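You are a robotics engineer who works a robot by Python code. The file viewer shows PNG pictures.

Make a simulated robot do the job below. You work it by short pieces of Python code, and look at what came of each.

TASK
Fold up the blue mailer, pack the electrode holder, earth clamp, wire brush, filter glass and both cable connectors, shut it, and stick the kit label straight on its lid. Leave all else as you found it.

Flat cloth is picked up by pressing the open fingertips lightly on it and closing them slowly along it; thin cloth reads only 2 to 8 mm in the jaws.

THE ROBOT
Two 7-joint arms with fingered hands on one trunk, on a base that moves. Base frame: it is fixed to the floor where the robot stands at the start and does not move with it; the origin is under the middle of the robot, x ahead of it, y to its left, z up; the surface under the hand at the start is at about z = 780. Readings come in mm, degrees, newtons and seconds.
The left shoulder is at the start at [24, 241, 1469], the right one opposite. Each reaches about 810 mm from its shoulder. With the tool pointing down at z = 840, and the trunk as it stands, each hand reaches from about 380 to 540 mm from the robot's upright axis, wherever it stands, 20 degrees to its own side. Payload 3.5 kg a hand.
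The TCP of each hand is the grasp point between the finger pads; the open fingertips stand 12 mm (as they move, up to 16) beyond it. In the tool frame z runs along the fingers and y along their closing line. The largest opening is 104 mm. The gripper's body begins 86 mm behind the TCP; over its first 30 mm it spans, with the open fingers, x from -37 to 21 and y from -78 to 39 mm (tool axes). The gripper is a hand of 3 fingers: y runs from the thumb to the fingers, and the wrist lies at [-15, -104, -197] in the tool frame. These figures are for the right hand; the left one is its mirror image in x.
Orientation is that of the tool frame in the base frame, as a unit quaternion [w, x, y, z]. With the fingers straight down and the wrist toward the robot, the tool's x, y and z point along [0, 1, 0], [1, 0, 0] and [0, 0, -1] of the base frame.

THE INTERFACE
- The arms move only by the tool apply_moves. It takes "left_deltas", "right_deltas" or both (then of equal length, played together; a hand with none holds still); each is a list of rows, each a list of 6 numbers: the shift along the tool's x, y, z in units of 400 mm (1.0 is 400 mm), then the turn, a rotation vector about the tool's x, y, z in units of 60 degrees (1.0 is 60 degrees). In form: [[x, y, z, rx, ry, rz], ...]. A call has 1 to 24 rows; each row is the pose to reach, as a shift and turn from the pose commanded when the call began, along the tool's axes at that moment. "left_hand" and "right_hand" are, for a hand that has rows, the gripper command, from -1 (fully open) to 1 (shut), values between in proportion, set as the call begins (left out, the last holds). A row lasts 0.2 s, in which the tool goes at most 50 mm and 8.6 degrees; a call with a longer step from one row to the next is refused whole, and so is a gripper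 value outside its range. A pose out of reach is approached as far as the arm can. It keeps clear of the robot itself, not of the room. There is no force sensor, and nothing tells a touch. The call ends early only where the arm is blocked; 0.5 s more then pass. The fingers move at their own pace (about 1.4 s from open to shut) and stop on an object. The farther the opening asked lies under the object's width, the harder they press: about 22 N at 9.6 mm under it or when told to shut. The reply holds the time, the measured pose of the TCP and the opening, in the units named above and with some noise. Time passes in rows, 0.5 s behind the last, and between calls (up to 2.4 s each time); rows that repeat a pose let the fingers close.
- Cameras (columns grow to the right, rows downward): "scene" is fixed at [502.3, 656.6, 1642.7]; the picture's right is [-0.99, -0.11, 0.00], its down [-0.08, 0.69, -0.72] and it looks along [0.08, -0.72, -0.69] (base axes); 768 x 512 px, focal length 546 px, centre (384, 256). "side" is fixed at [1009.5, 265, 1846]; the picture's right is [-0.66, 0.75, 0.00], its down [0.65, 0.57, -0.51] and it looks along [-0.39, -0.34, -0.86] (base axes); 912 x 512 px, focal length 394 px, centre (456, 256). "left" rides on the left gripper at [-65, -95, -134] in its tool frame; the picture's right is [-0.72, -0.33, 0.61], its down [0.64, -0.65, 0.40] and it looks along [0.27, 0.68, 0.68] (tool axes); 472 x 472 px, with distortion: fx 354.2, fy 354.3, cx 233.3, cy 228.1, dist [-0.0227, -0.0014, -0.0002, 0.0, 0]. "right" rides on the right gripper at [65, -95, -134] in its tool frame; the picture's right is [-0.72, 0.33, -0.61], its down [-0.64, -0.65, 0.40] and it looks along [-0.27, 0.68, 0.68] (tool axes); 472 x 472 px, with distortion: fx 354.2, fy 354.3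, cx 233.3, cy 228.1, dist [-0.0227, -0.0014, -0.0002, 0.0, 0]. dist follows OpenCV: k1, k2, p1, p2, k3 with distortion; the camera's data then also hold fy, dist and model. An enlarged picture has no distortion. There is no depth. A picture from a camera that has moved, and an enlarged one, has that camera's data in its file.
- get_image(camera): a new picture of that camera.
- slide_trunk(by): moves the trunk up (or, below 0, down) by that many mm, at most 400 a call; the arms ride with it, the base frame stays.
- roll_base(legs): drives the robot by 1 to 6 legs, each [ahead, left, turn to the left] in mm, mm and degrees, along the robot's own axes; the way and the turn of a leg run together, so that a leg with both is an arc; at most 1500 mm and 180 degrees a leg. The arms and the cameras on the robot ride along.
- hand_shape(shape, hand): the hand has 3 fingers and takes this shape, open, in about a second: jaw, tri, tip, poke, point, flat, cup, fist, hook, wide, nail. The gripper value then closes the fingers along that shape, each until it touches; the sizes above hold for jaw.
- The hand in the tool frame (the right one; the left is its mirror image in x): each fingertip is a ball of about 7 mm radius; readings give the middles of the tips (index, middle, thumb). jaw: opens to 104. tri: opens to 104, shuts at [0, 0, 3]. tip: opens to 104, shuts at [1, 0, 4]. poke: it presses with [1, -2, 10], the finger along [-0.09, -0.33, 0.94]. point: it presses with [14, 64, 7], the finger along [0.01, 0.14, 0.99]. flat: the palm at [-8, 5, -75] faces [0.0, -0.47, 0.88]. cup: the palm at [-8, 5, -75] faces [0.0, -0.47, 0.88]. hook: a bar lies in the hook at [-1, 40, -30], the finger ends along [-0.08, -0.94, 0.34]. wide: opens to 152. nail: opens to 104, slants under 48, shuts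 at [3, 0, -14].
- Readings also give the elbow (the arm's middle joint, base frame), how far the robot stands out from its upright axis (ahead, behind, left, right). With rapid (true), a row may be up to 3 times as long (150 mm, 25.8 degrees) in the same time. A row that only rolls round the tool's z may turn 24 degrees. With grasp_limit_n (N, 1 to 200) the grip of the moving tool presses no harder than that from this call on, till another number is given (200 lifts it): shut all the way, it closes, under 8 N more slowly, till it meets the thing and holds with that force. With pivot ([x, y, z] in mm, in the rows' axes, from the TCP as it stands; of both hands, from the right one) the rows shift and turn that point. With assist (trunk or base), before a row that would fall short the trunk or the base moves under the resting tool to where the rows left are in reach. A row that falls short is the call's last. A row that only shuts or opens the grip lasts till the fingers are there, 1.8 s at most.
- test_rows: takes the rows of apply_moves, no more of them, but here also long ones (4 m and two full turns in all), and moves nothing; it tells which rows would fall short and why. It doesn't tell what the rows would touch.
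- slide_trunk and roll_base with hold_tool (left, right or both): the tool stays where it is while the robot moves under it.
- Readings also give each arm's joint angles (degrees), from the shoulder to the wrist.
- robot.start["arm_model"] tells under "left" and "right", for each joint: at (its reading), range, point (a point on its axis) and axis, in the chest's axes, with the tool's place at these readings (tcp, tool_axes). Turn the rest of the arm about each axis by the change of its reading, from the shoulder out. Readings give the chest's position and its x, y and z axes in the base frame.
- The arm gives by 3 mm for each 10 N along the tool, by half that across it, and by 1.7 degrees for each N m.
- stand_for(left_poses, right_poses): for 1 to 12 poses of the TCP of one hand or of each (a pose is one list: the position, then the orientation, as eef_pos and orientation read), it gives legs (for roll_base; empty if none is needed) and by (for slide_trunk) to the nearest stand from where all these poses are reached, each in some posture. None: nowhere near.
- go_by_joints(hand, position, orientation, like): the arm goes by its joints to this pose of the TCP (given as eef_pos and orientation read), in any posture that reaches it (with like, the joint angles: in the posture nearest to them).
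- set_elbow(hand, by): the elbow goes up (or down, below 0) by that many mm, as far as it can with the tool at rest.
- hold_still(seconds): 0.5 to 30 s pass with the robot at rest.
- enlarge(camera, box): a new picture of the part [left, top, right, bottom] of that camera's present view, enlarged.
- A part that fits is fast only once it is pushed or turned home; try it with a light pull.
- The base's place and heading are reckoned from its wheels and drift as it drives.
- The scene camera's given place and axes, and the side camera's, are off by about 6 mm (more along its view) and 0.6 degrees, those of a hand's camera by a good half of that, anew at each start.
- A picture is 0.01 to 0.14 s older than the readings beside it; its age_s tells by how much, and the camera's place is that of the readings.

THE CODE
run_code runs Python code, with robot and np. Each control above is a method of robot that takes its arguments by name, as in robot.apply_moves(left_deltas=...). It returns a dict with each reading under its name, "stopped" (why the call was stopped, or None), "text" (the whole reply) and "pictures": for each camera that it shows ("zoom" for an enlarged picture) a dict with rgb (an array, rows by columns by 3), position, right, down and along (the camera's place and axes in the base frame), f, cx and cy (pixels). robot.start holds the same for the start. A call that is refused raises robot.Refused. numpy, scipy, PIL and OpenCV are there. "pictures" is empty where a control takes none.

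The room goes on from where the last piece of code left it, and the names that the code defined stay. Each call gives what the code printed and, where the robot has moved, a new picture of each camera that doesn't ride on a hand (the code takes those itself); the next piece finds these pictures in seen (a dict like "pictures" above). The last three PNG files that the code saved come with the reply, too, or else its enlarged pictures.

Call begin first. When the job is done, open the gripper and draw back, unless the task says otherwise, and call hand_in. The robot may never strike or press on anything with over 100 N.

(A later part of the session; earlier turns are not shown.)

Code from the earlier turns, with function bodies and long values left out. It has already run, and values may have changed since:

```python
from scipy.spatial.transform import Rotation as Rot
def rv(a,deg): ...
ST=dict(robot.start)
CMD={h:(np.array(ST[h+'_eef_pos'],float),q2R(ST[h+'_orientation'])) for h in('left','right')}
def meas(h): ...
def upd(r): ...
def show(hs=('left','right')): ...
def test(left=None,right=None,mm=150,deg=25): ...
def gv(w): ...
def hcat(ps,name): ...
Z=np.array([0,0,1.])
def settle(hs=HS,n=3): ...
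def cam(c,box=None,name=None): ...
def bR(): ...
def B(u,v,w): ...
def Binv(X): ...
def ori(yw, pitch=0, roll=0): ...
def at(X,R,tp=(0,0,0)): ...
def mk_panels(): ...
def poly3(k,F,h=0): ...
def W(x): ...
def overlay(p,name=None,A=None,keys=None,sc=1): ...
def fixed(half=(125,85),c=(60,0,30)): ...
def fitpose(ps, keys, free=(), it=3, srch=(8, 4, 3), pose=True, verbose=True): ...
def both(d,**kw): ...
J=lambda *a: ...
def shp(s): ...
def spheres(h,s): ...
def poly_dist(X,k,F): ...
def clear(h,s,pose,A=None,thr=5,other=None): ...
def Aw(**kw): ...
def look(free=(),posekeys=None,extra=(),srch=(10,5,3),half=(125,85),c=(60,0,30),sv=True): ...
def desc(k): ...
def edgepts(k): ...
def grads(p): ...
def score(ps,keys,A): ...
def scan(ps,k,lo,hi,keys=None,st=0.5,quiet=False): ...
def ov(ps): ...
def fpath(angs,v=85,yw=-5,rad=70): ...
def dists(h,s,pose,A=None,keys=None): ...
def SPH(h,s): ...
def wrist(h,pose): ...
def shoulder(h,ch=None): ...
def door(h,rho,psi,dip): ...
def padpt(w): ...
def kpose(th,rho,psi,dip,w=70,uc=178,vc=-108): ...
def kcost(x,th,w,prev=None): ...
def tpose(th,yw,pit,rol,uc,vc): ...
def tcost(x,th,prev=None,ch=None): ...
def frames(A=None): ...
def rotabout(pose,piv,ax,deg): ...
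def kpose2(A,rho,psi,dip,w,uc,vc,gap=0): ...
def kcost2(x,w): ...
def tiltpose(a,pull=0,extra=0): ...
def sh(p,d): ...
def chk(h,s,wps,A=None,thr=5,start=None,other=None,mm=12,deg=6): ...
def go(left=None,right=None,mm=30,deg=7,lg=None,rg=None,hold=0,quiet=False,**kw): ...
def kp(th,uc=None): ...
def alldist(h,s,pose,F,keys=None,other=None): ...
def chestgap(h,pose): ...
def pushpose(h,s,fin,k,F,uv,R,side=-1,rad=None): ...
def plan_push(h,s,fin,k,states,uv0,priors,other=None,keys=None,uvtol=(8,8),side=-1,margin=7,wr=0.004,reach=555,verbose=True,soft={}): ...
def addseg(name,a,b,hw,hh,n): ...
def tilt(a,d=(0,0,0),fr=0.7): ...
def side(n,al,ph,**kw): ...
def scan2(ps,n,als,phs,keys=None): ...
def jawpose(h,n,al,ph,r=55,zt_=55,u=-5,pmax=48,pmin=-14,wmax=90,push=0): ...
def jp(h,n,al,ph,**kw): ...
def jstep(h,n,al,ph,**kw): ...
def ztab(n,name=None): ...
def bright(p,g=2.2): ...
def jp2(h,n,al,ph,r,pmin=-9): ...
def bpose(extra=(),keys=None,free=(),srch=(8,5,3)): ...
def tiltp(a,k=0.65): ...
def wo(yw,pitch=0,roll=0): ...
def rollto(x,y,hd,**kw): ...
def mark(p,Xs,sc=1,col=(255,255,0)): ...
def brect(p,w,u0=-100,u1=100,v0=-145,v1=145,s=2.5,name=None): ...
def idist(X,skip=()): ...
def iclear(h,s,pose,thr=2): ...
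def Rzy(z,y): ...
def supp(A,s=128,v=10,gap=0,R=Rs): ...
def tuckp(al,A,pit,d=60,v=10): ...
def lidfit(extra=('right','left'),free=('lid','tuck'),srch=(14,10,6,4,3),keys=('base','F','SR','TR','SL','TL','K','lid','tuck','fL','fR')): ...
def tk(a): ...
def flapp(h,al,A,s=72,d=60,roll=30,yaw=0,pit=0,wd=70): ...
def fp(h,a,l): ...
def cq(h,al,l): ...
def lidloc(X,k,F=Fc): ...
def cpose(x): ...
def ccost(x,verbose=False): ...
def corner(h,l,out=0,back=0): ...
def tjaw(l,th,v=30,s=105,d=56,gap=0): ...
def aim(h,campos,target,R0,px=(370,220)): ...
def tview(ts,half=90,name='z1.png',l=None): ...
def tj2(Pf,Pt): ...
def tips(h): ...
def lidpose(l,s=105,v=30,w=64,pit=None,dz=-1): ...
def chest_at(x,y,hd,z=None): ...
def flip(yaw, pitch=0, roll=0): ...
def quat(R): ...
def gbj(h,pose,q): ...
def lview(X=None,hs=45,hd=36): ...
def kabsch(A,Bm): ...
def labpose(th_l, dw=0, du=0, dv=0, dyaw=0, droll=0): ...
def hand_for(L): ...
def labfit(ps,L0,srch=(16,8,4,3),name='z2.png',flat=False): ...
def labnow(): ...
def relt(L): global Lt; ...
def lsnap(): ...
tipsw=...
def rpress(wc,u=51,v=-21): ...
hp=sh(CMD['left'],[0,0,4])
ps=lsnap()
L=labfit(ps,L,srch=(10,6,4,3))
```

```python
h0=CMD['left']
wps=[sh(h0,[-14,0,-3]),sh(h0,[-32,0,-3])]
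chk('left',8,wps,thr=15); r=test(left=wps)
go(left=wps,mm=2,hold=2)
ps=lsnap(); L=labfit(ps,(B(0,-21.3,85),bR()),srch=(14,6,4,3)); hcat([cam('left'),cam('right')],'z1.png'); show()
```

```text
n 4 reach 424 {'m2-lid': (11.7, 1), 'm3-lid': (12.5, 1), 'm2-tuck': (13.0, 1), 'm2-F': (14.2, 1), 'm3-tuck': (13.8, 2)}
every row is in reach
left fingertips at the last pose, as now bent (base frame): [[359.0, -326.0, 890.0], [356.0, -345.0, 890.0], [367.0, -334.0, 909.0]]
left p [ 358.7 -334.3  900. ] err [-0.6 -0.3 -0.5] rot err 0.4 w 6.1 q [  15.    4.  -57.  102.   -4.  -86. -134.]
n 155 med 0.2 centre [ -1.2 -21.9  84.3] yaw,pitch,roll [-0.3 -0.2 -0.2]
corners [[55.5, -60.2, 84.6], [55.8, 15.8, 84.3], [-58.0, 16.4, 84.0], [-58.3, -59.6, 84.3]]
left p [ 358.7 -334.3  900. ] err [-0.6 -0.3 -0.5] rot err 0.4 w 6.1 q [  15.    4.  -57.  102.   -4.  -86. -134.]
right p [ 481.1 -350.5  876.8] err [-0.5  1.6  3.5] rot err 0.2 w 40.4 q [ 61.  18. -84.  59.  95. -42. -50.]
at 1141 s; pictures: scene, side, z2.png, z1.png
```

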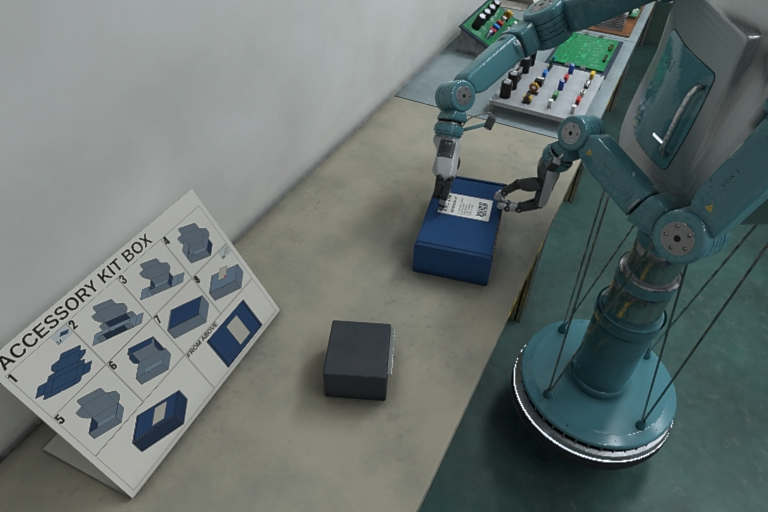

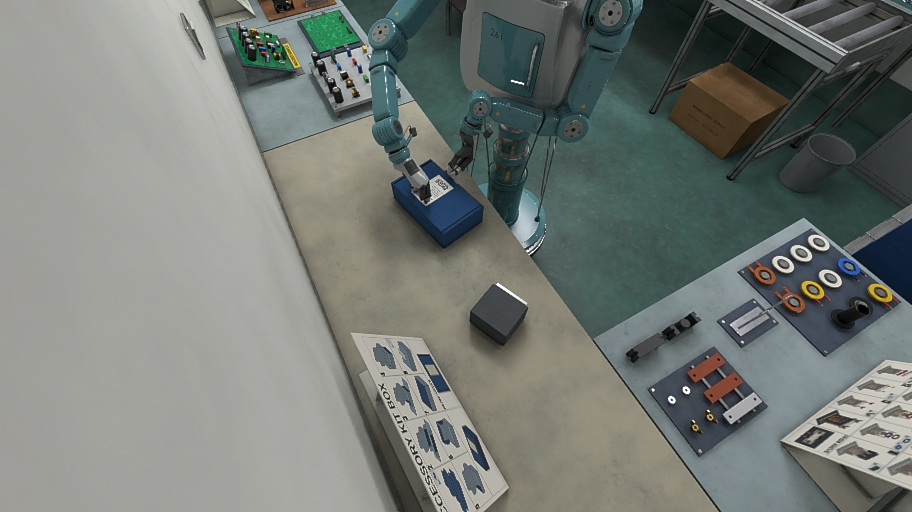

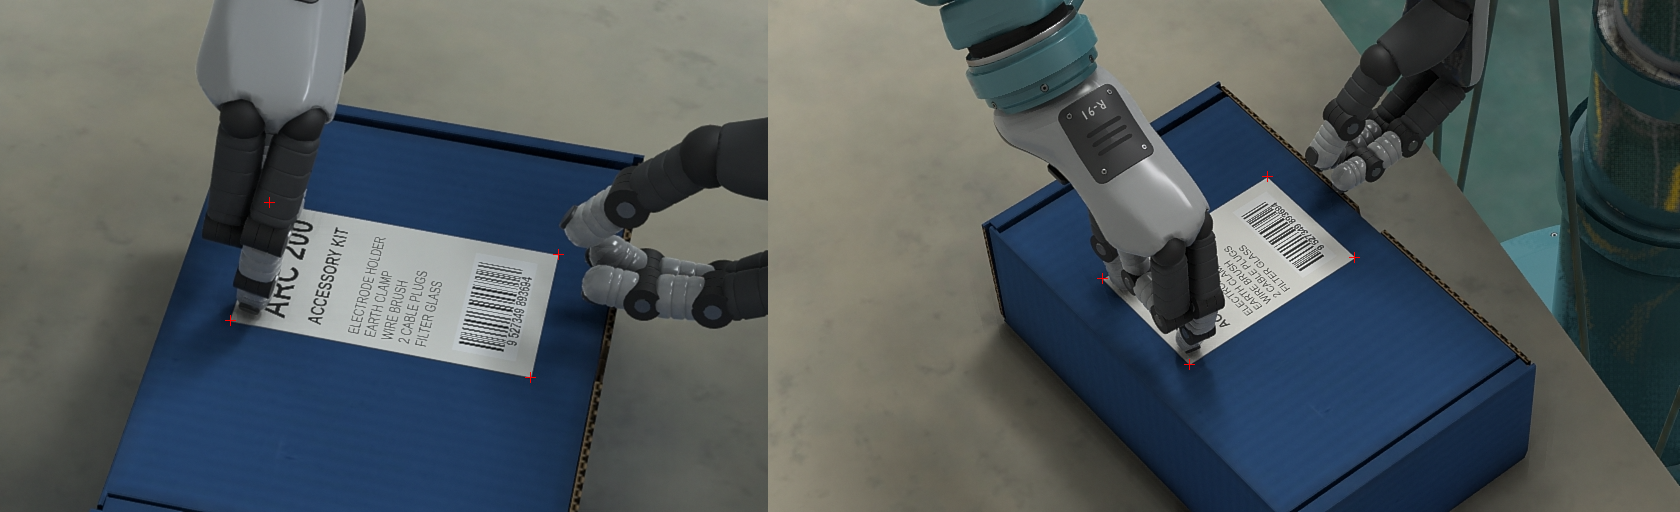

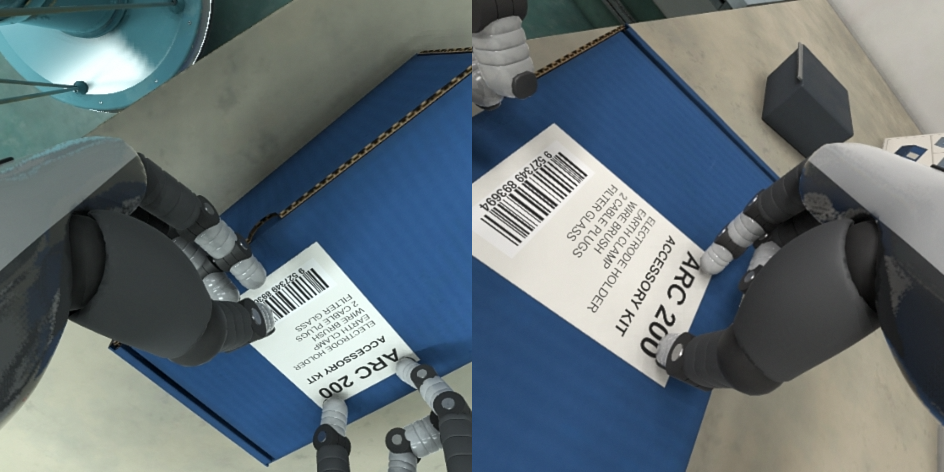

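```python
h0=CMD['left']
wps=[sh(h0,[-15,0,15]),sh(h0,[-20,190,60])]
r=test(left=wps); chk('left',8,wps,thr=15,other=('right',40,rpress(90,u=-46)))
if 'every row' in r['text']:
    go(right=[rpress(88)],mm=1,hold=5)
    go(left=wps,mm=20)
    for u in [25,0]:
        uc=Binv(CMD['right'][0])[0]
        go(right=[rpress(99,u=uc),rpress(99,u=u,v=-22.5)],mm=8,hold=1,quiet=True)
        e0=meas('right')[0]-CMD['right'][0]
        go(right=[rpress(93,u=u,v=-22.5)],mm=3,quiet=True); go(right=[rpress(88,u=u,v=-22.5)],mm=1.5,hold=5,quiet=True)
        print(u,e0,meas('right')[0]-CMD['right'][0],ST['right_gripper_width'])
    ps=lsnap(); L=labfit(ps,L,srch=(8,4,3)); hcat([cam('left'),cam('right')],'z1.png')
```

```text
every row is in reach
left fingertips at the last pose, as now bent (base frame): [[367.0, -136.0, 949.0], [365.0, -154.0, 950.0], [376.0, -143.0, 970.0]]
n 19 reach 398 {'t2-other': (10.7, 3), 't3-other': (2.4, 4), 'i3-other': (9.5, 4), 'm3-other': (9.6, 5)}
right p [ 481.  -350.3  876.5] err [-0.6  1.8  5.2] rot err 0.2 w 39.9 q [ 61.  18. -84.  59.  95. -42. -50.]
left p [ 367.9 -143.4  961.8] err [-0.2 -0.3  1.3] rot err 0.2 w 6.1 q [  15.   35.  -40.  126.   22.  -87. -140.]
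25 [-0.9  0.6  1. ] [-0.   1.7  4.6] 40.3
0 [0.1 1.3 0.1] [0.4 1.5 2.8] 40.0
n 164 med 0.15 centre [ -1.1 -21.6  82.7] yaw,pitch,roll [-0.3 -1.6 -0.3]
corners [[55.6, -59.9, 84.4], [56.0, 16.1, 84.0], [-57.8, 16.7, 80.9], [-58.2, -59.3, 81.3]]
at 1154 s; pictures: scene, side, z2.png, z1.png
```

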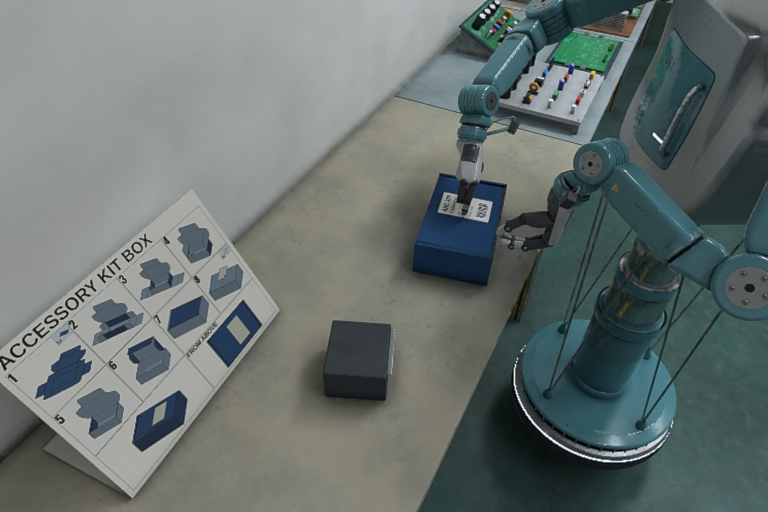

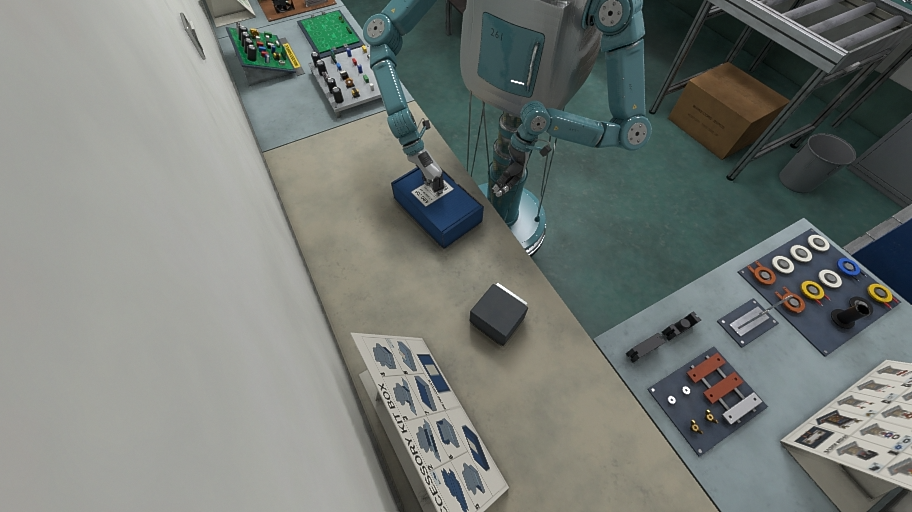

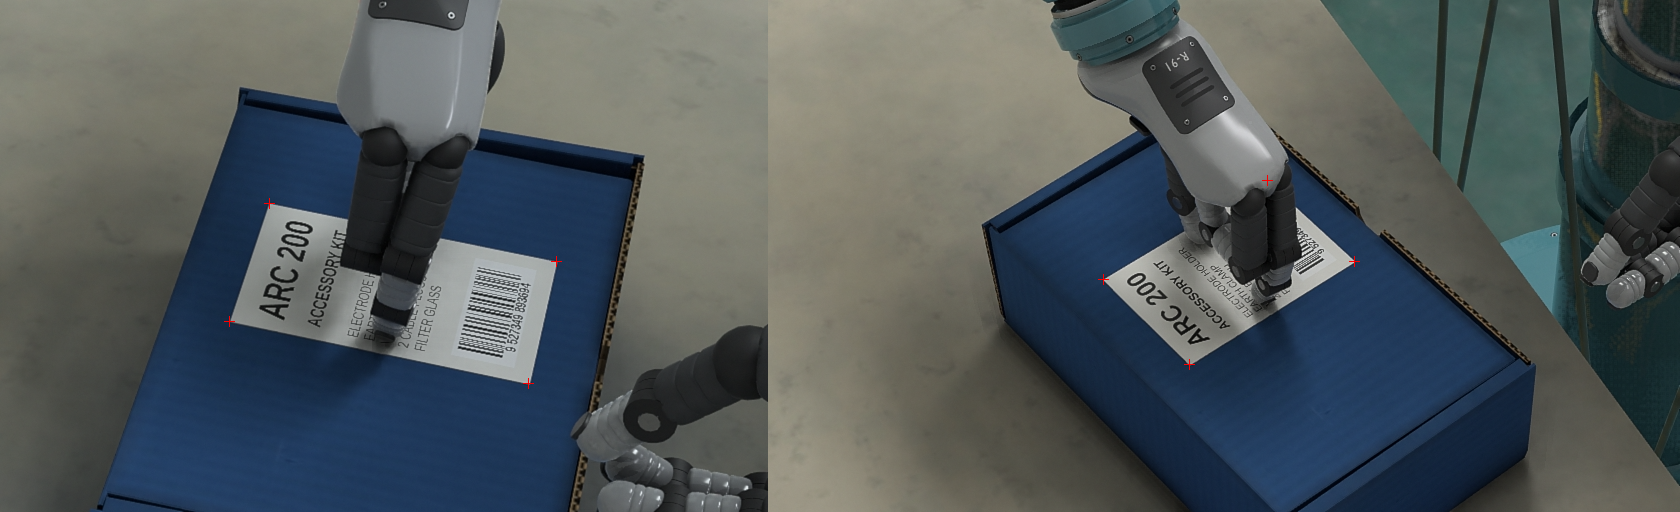

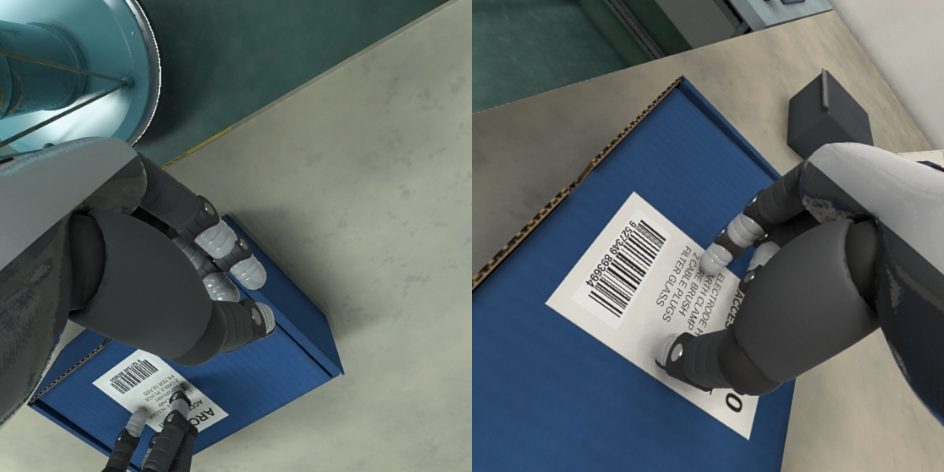

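```python
go(right=[rpress(105,u=0,v=-22.5)],mm=3,hold=2)
upd(robot.hold_still(seconds=2))
ps=lsnap(); L=labfit(ps,L,srch=(8,4,3)); hcat([cam('left'),cam('right')],'z1.png')
```

```text
right p [ 430.9 -345.3  889.7] err [-0.   0.7  1.4] rot err 0.0 w 39.5 q [ 62.  26. -90.  78.  84. -38. -31.]
n 168 med 0.15 centre [ -1.1 -21.6  82.7] yaw,pitch,roll [-0.3 -1.5 -0.2]
corners [[55.6, -59.9, 84.3], [56.0, 16.0, 84.1], [-57.8, 16.7, 81.1], [-58.2, -59.3, 81.3]]
at 1158 s; pictures: scene, side, z2.png, z1.png
```

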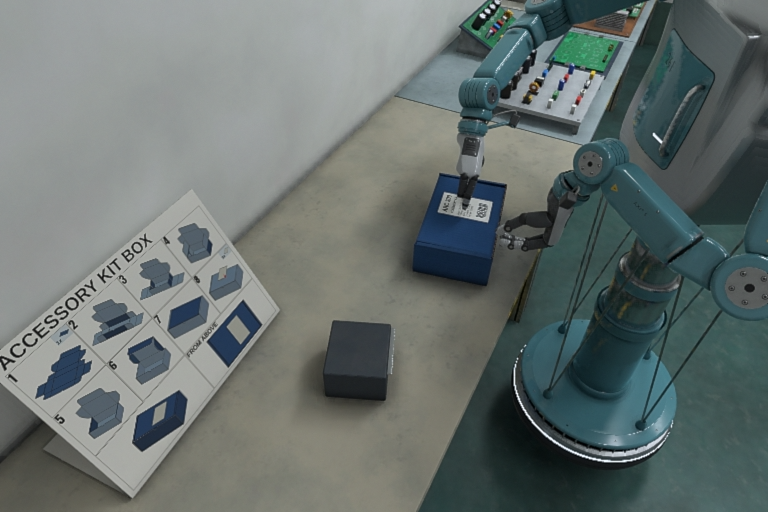

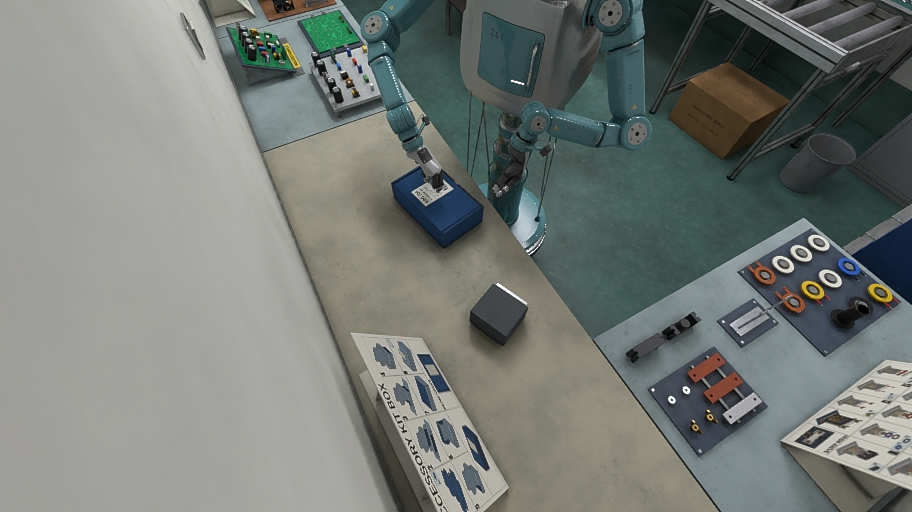

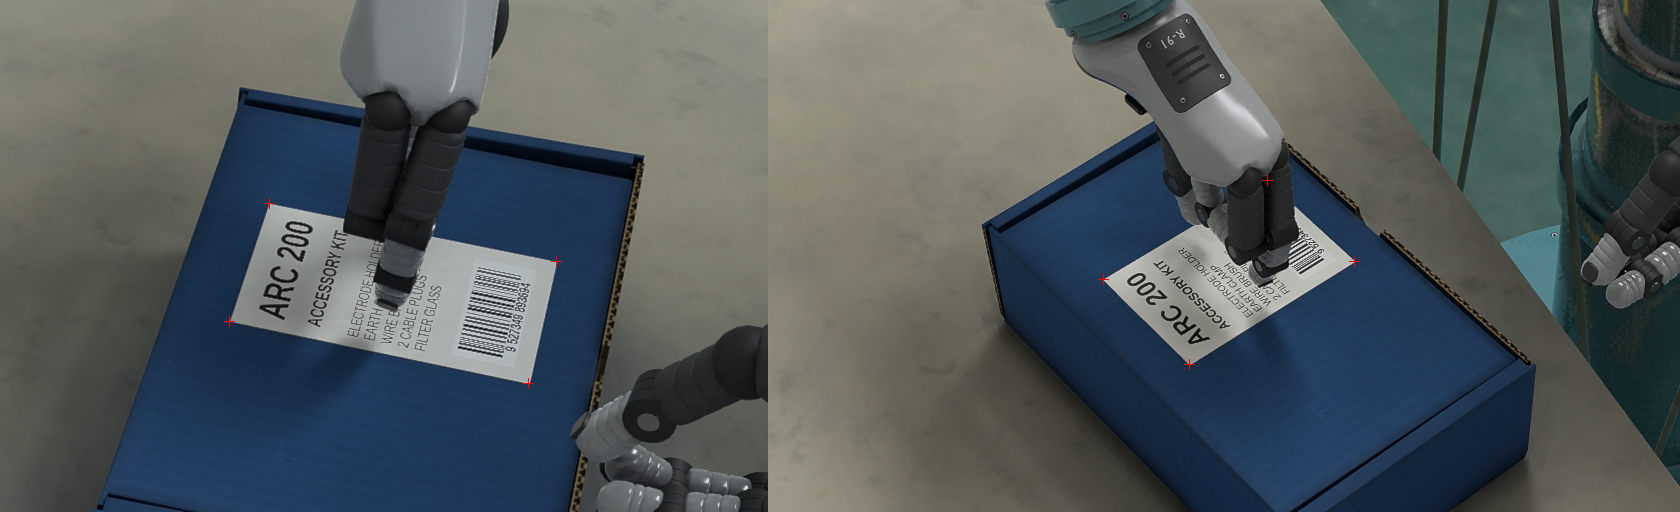

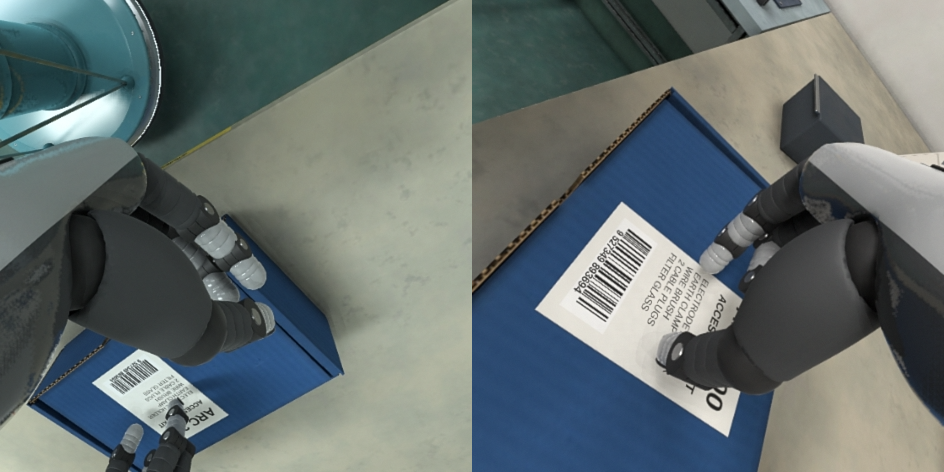

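```python
import io,contextlib
def lq(L0):
    with contextlib.redirect_stdout(io.StringIO()):
        return labfit(lsnap(),L0,srch=(5,3),name=None)
def wnear(L): return Binv(L[0]+L[1]@np.array([-57,0,0]))[2]
for u in [-24,-47]:
    uc=Binv(CMD['right'][0])[0]
    go(right=[rpress(100,u=uc,v=-22.5),rpress(98,u=u,v=-22.5)],mm=8,hold=1,quiet=True)
    L=lq(L); w0=wnear(L); e0=meas('right')[0][2]-CMD['right'][0][2]
    ws=Binv(L[0]+L[1]@np.array([u,0,0]))[2]
    for k in [2,0,-1,-2,-3]:
        go(right=[rpress(ws+7+k,u=u,v=-22.5)],mm=2,hold=3,quiet=True)
        L=lq(L); print(u,k,'err',round(meas('right')[0][2]-CMD['right'][0][2]-e0,1),'near edge',round(wnear(L)-w0,2))
        if wnear(L)<w0-0.4: break
    upd(robot.hold_still(seconds=1))
go(right=[rpress(105,u=-47,v=-22.5)],mm=4,hold=1)
ps=lsnap(); L=labfit(ps,L,srch=(8,4,3))
```

```text
-24 2 err 1.9 near edge -0.01
-24 0 err 1.5 near edge -0.01
-24 -1 err 2.0 near edge -0.09
-24 -2 err 2.8 near edge -0.12
-24 -3 err 3.8 near edge -0.17
-47 2 err -0.3 near edge 0.04
-47 0 err -1.5 near edge -0.05
-47 -1 err -0.7 near edge -0.1
-47 -2 err 0.3 near edge -0.19
-47 -3 err 1.0 near edge -0.27
right p [ 384.1 -338.2  890.2] err [-0.4  0.7  1.9] rot err 0.2 w 41.2 q [ 61.  29. -92.  90.  71. -37. -16.]
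n 184 med 0.13 centre [ -1.1 -21.7  82.7] yaw,pitch,roll [-0.2 -1.6 -0.2]
corners [[55.7, -59.9, 84.4], [56.0, 16.1, 84.1], [-57.8, 16.6, 80.9], [-58.1, -59.4, 81.2]]
at 1175 s; pictures: scene, side, z2.png
```

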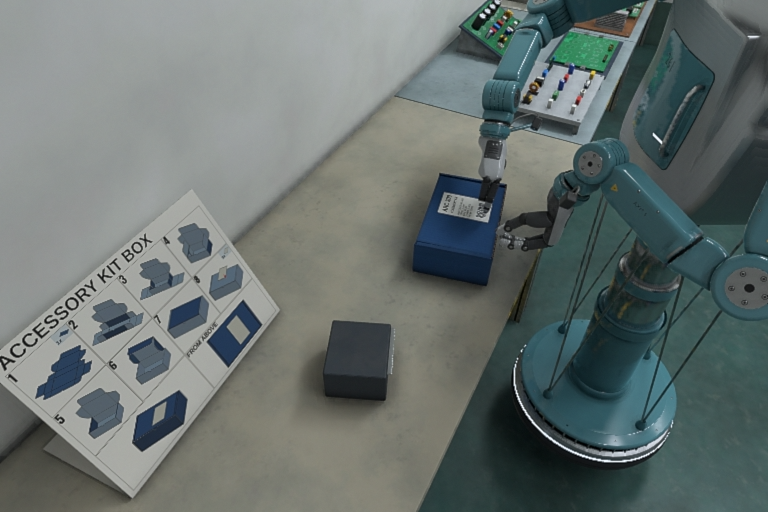

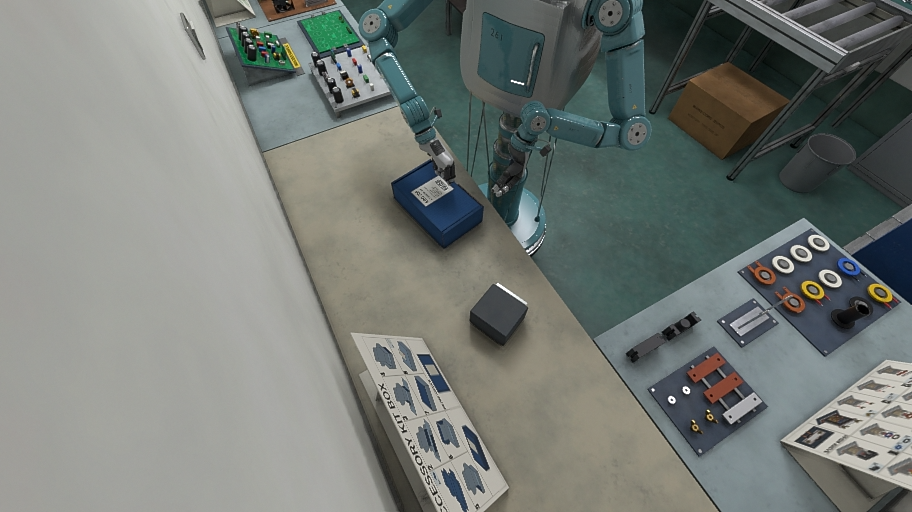

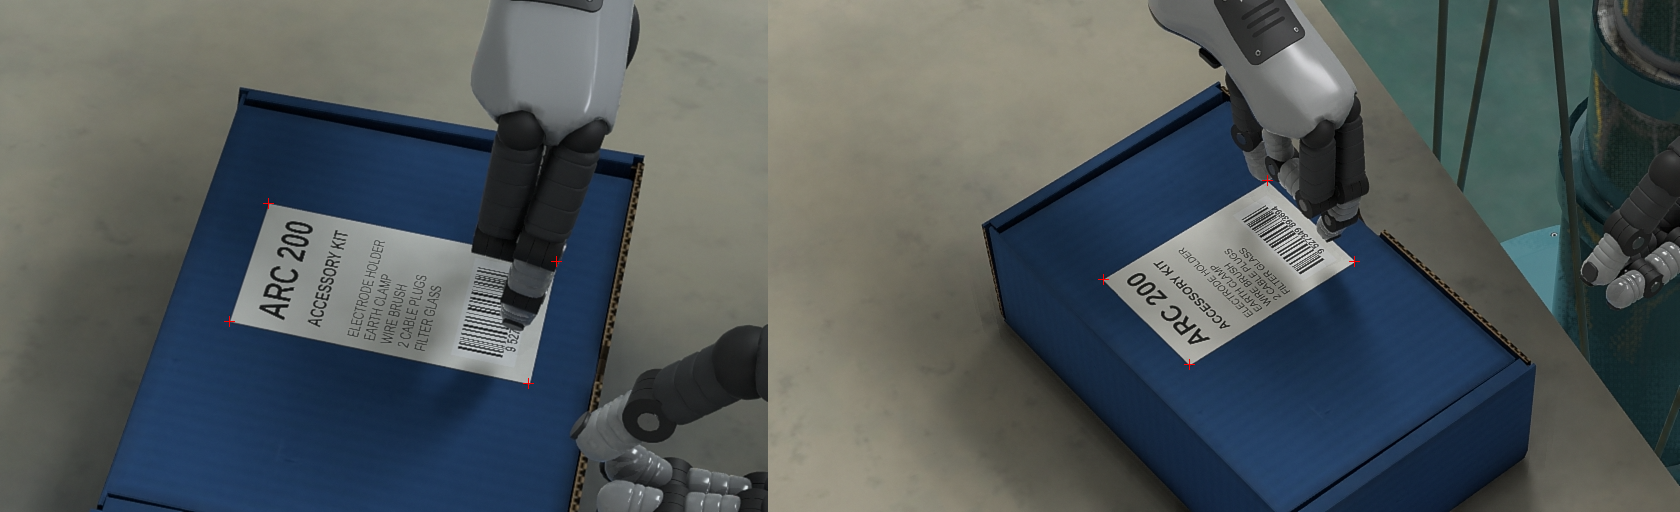

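```python
u=20
ws=Binv(L[0]+L[1]@np.array([u,0,0]))[2]
go(right=[rpress(100,u=u,v=-22.5)],mm=12,hold=1,quiet=True)
go(right=[rpress(ws+9,u=u,v=-22.5)],mm=3,hold=1,quiet=True); e0=meas('right')[0][2]-CMD['right'][0][2]
go(right=[rpress(ws+7-3,u=u,v=-22.5)],mm=1.5,hold=4,quiet=True); print('press',meas('right')[0][2]-CMD['right'][0][2]-e0)
P0=CMD['right']; y0=meas('right')[1]
go(right=[(P0[0],rv(Z,8)@P0[1])],deg=2,hold=3)
print('hand turned',np.degrees(Rot.from_matrix(meas('right')[1]@y0.T).as_rotvec()).round(1),ST['right_fingertips'])
ps=lsnap(); L=labfit(ps,L,srch=(12,6,4,3)); z=cam('right'); hcat([z],'z1.png')
```

```text
press 1.2999999999999545
right p [ 451.3 -347.4  873.9] err [0.6 1.6 3.4] rot err 0.3 w 40.9 q [ 61.  20. -86.  65.  96. -44. -54.]
hand turned [-0.  -0.2  7.7] [[-0.2, 27.8, 3.6], [-9.3, -4.3, -47.7], [0.1, -28.2, 2.5]]
n 167 med 0.16 centre [ -1.1 -21.6  82.6] yaw,pitch,roll [-0.2 -1.5 -0.1]
corners [[55.7, -59.8, 84.2], [56.0, 16.2, 84.0], [-57.8, 16.6, 81.1], [-58.1, -59.4, 81.3]]
at 1181 s; pictures: scene, side, z2.png, z1.png
```

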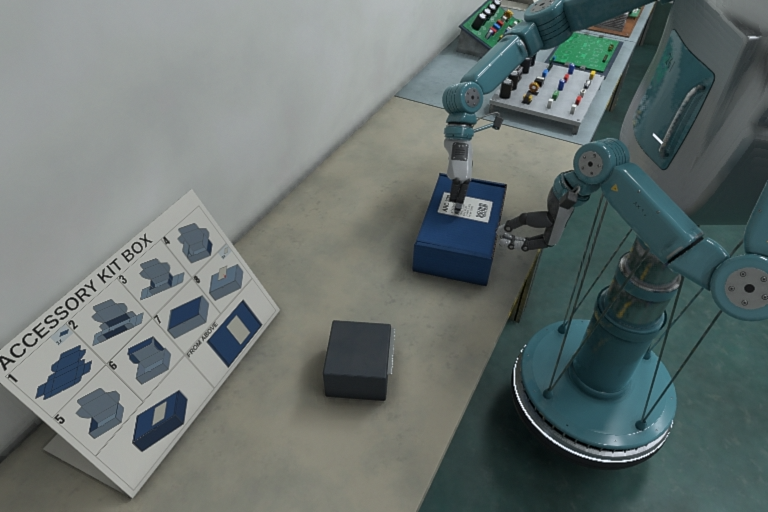

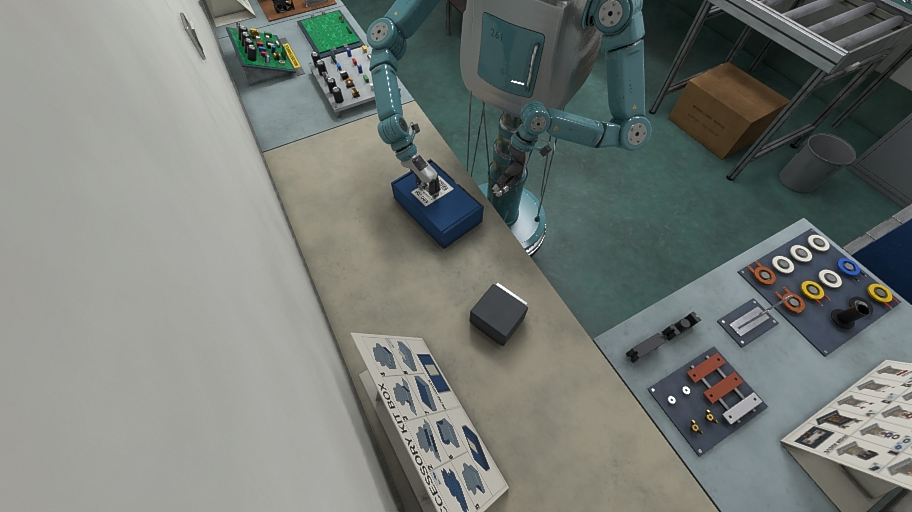

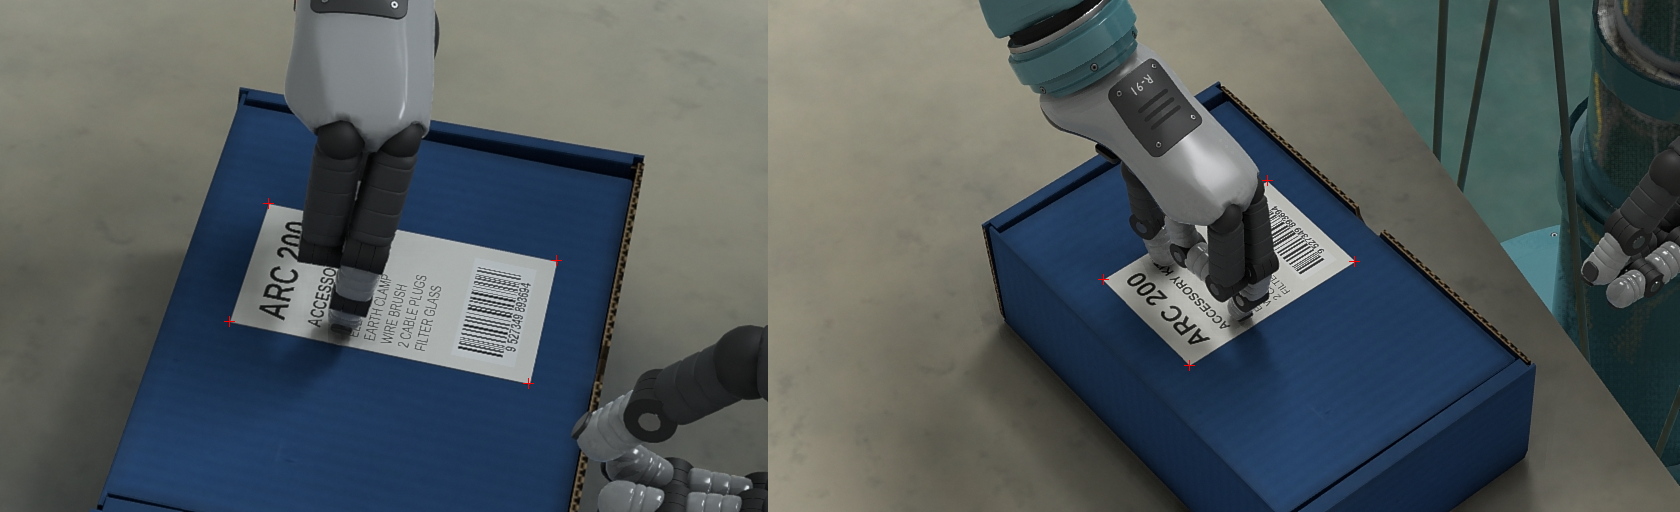

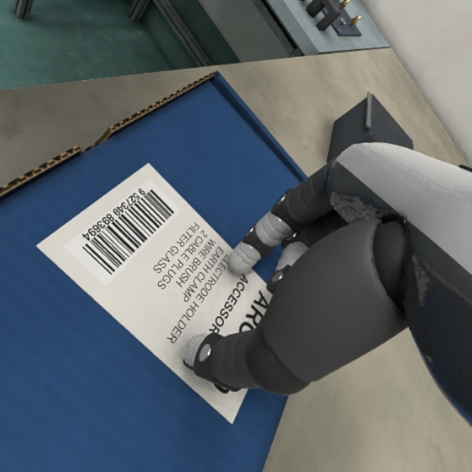

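```python
go(right=[sh(CMD['right'],[0,0,14])],mm=4,quiet=True)
go(right=[rpress(102,u=42,v=-22.5)],mm=10,rg=gv(4),hold=4,quiet=True); print(ST['right_fingertips'])
w00=wnear(L)
for u in [42,20,0,-22,-44]:
    uc=Binv(CMD['right'][0])[0]
    ws=Binv(L[0]+L[1]@np.array([u,0,0]))[2]
    go(right=[rpress(98,u=uc,v=-22.5),rpress(97,u=u,v=-22.5)],mm=8,quiet=True)
    go(right=[rpress(ws+9,u=u,v=-22.5)],mm=3,hold=1,quiet=True); e0=meas('right')[0][2]-CMD['right'][0][2]
    for k in [-3,-5]:
        go(right=[rpress(ws+7+k,u=u,v=-22.5)],mm=1.5,hold=4,quiet=True)
        L=lq(L); print(u,k,'err',round(meas('right')[0][2]-CMD['right'][0][2]-e0,1),'near edge',round(wnear(L)-w00,2),Binv(L[0]).round(1))
        if wnear(L)<w00-0.8: break
    if wnear(L)<w00-0.8: break
go(right=[sh(CMD['right'],[0,0,25])],mm=4,hold=1)
ps=lsnap(); L=labfit(ps,L,srch=(8,4,3))
```

```text
[[0.6, 7.8, 4.0], [-9.3, -4.3, -47.7], [0.0, -10.0, 2.4]]
42 -3 err 2.0 near edge -0.02 [ -1.1 -21.7  82.6]
42 -5 err 3.2 near edge 0.11 [ -1.1 -21.7  82.6]
20 -3 err 3.6 near edge -0.02 [ -1.1 -21.7  82.6]
20 -5 err 5.7 near edge -0.02 [ -1.1 -21.6  82.6]
0 -3 err 3.0 near edge -0.11 [ -1.1 -21.6  82.6]
0 -5 err 5.3 near edge -0.17 [ -1.1 -21.6  82.6]
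-22 -3 err 3.5 near edge -0.12 [ -1.1 -21.6  82.7]
-22 -5 err 5.4 near edge -0.17 [ -1.1 -21.6  82.7]
-44 -3 err 3.1 near edge -0.24 [ -1.1 -21.6  82.7]
-44 -5 err 4.8 near edge -0.37 [ -1.1 -21.6  82.7]
right p [ 387.7 -337.8  892.6] err [0.3 1.5 0.9] rot err 0.3 w 5.5 q [ 62.  29. -93.  90.  72. -37. -16.]
n 180 med 0.14 centre [ -1.1 -21.6  82.7] yaw,pitch,roll [-0.3 -1.6 -0.2]
corners [[55.6, -59.8, 84.4], [56.0, 16.2, 84.1], [-57.8, 16.7, 81.0], [-58.1, -59.3, 81.3]]
at 1213 s; pictures: scene, side, z2.png
```

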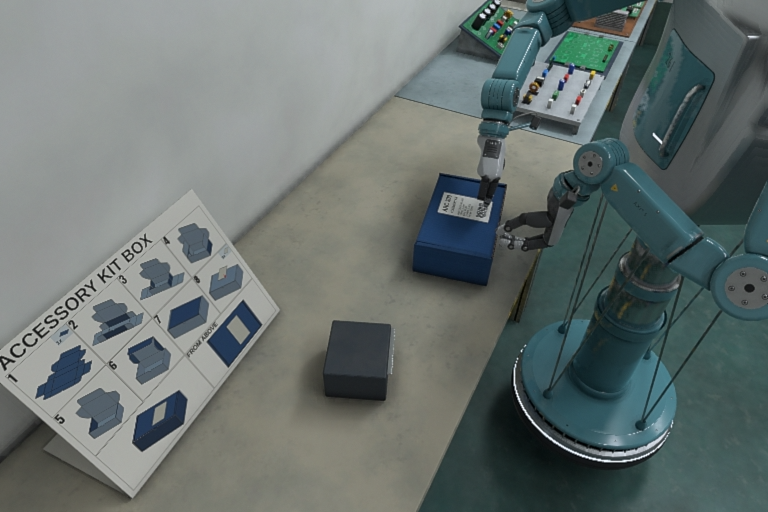

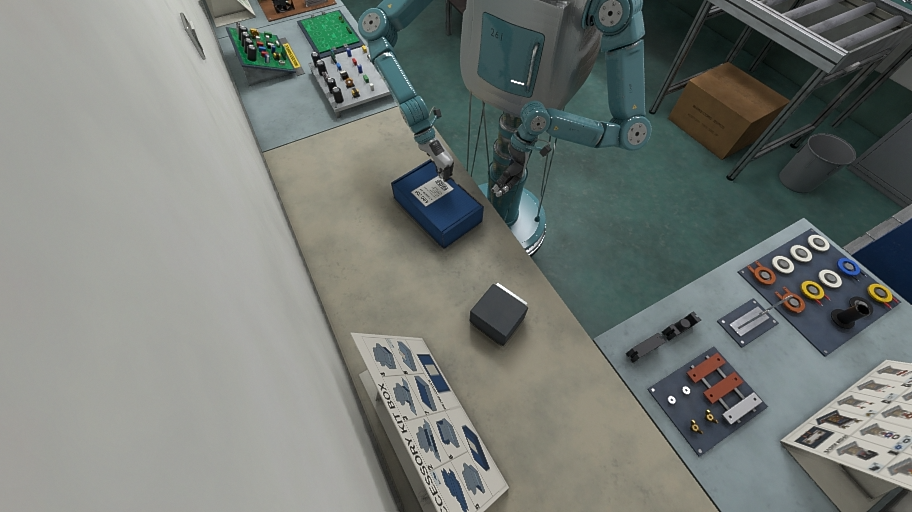

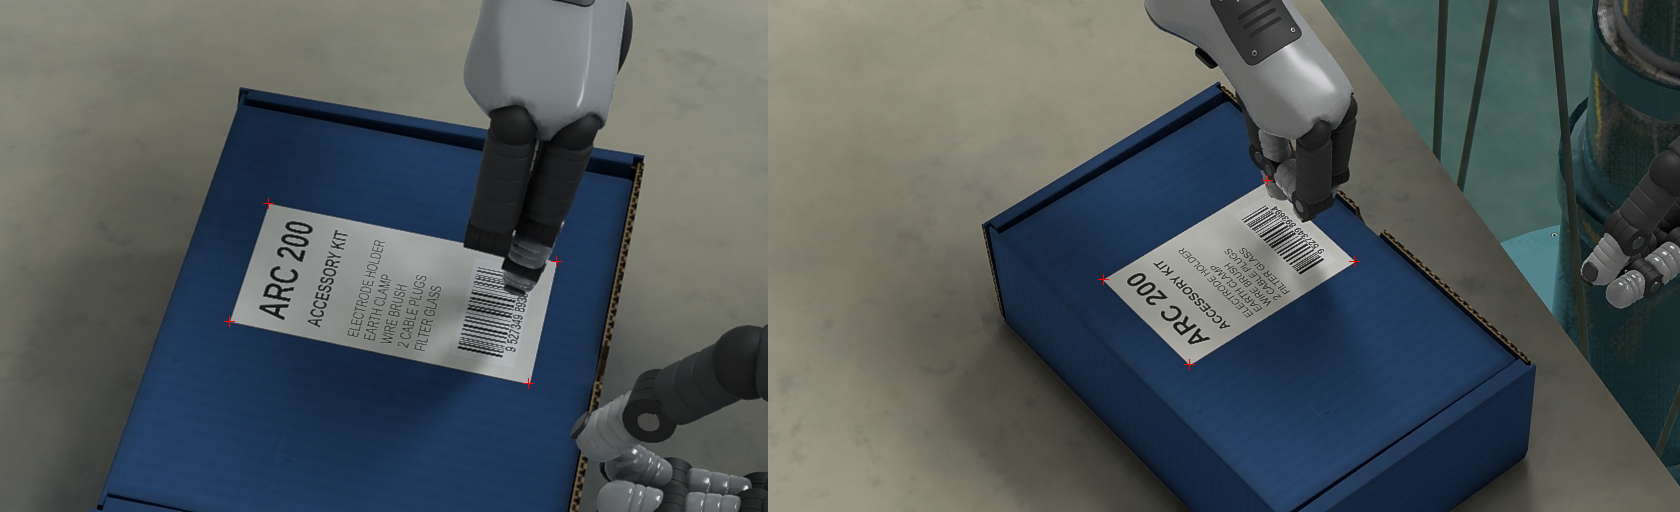

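```python
wr=[(B(-50,-60,190),ori(80,0)),(B(-110,-230,220),ori(35,0))]
wl=[sh(CMD['left'],[-10,30,10]),sh(CMD['left'],[-30,130,20])]
r=test(left=wl,right=wr)
if 'every row' in r['text']:
    go(left=wl,right=wr,mm=25)
    upd(robot.hand_shape(shape='jaw',hand='right')); settle()
    go(lg=-1,rg=-1,hold=6,grasp_limit_n=200)
    upd(robot.hold_still(seconds=20))
    ps=fixed(half=(66,50),c=(0,0,50)); L=labfit(lsnap(),L,srch=(8,4,3),name=None)
    hcat([bright(p,1.3) for p in ps],'z1.png'); hcat([brect(dict(p,rgb=np.asarray(p['rgb'])*0.75),82.7,s=3) for p in ps],'z2.png')
    hcat([cam('left'),cam('right')],'z3.png')
```

```text
right hand would fall short: row 3 (row 3: joint 4 at its end (1 is at the shoulder); short by 26.0 mm and 7.0 degrees; the last pose is in reach with the trunk moved by 50.0 mm; with assist the robot looks for a place from which the rows are in reach)
left fingertips at the last pose, as now bent (base frame): [[357.0, -3.0, 969.0], [355.0, -21.0, 970.0], [366.0, -10.0, 990.0]]
right fingertips at the last pose, as now bent (base frame): [[298.0, -530.0, 996.0], [291.0, -544.0, 1047.0], [282.0, -539.0, 997.0]]
at 1213 s; pictures: scene, side
```

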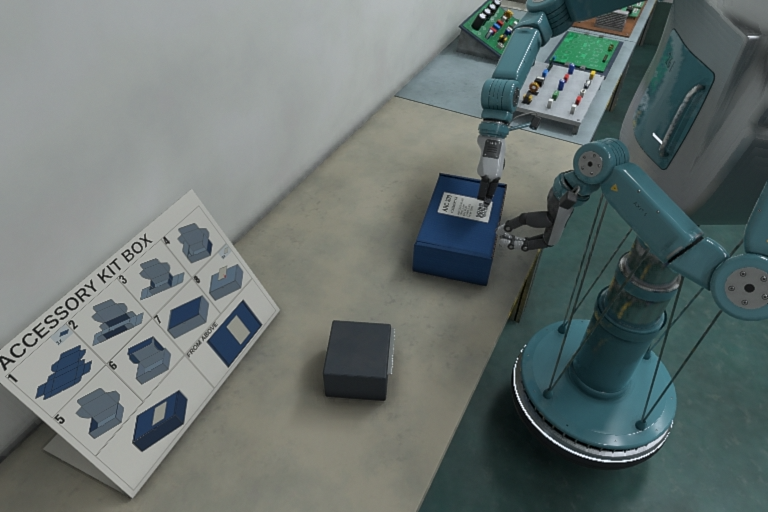

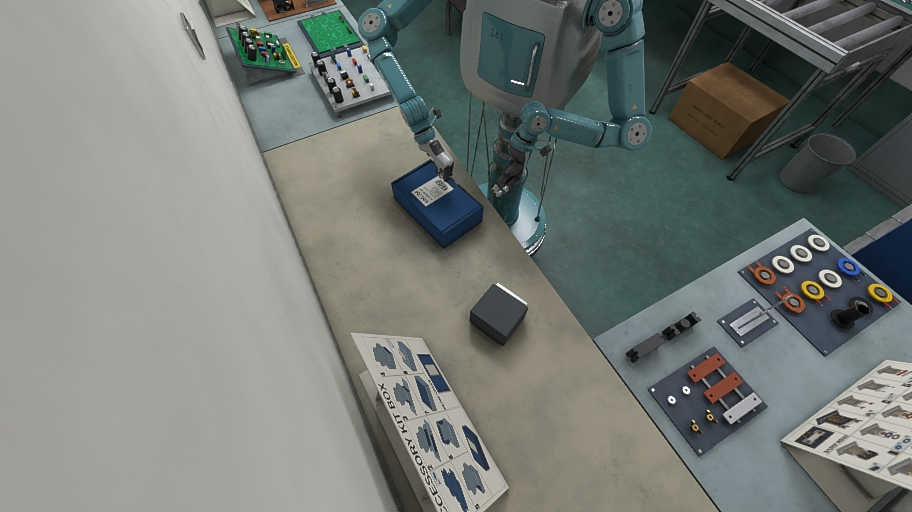

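```python
wr=[(B(-45,-60,180),ori(80,0)),(B(-25,-240,190),ori(50,0))]
r=test(left=wl,right=wr)
if 'every row' in r['text']:
    go(left=wl,right=wr,mm=25)
    upd(robot.hand_shape(shape='jaw',hand='right')); settle()
    go(lg=-1,rg=-1,hold=6,grasp_limit_n=200)
    upd(robot.hold_still(seconds=20))
    ps=fixed(half=(66,50),c=(0,0,50)); L=labfit(lsnap(),L,srch=(8,4,3),name=None)
    hcat([bright(p,1.3) for p in ps],'z1.png'); hcat([brect(dict(p,rgb=np.asarray(p['rgb'])*0.75),82.7,s=3) for p in ps],'z2.png')
    hcat([cam('left'),cam('right')],'z3.png')
```

```text
every row is in reach
left fingertips at the last pose, as now bent (base frame): [[357.0, -3.0, 969.0], [355.0, -21.0, 970.0], [366.0, -10.0, 990.0]]
right fingertips at the last pose, as now bent (base frame): [[380.0, -551.0, 967.0], [376.0, -567.0, 1018.0], [366.0, -564.0, 968.0]]
left p [357.5  -9.4 980.5] err [-0.5  0.7 -0. ] rot err 0.4 w 6.1 q [   4.   58.  -21.  126.   43.  -71. -149.]
right p [ 372.1 -557.4  970.5] err [-1.3  0.4  1. ] rot err 0.3 w 5.5 q [ 55.  72. -82. 125.  46. -40.  30.]
left p [357.7  -9.5 980.4] err [0. 0. 0.] rot err 0.1 w 103.8 q [   4.   58.  -21.  126.   43.  -71. -148.]
right p [ 373.3 -555.3  971.9] err [0. 0. 0.] rot err 0.0 w 101.8 q [ 55.  72. -82. 125.  46. -40.  30.]
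n 192 med 0.13 centre [ -1.1 -21.6  82.7] yaw,pitch,roll [-0.2 -1.6 -0.2]
corners [[55.6, -59.9, 84.4], [55.9, 16.1, 84.2], [-57.8, 16.6, 80.9], [-58.2, -59.4, 81.2]]
at 1241 s; pictures: scene, side, z1.png, z2.png, z3.png
```

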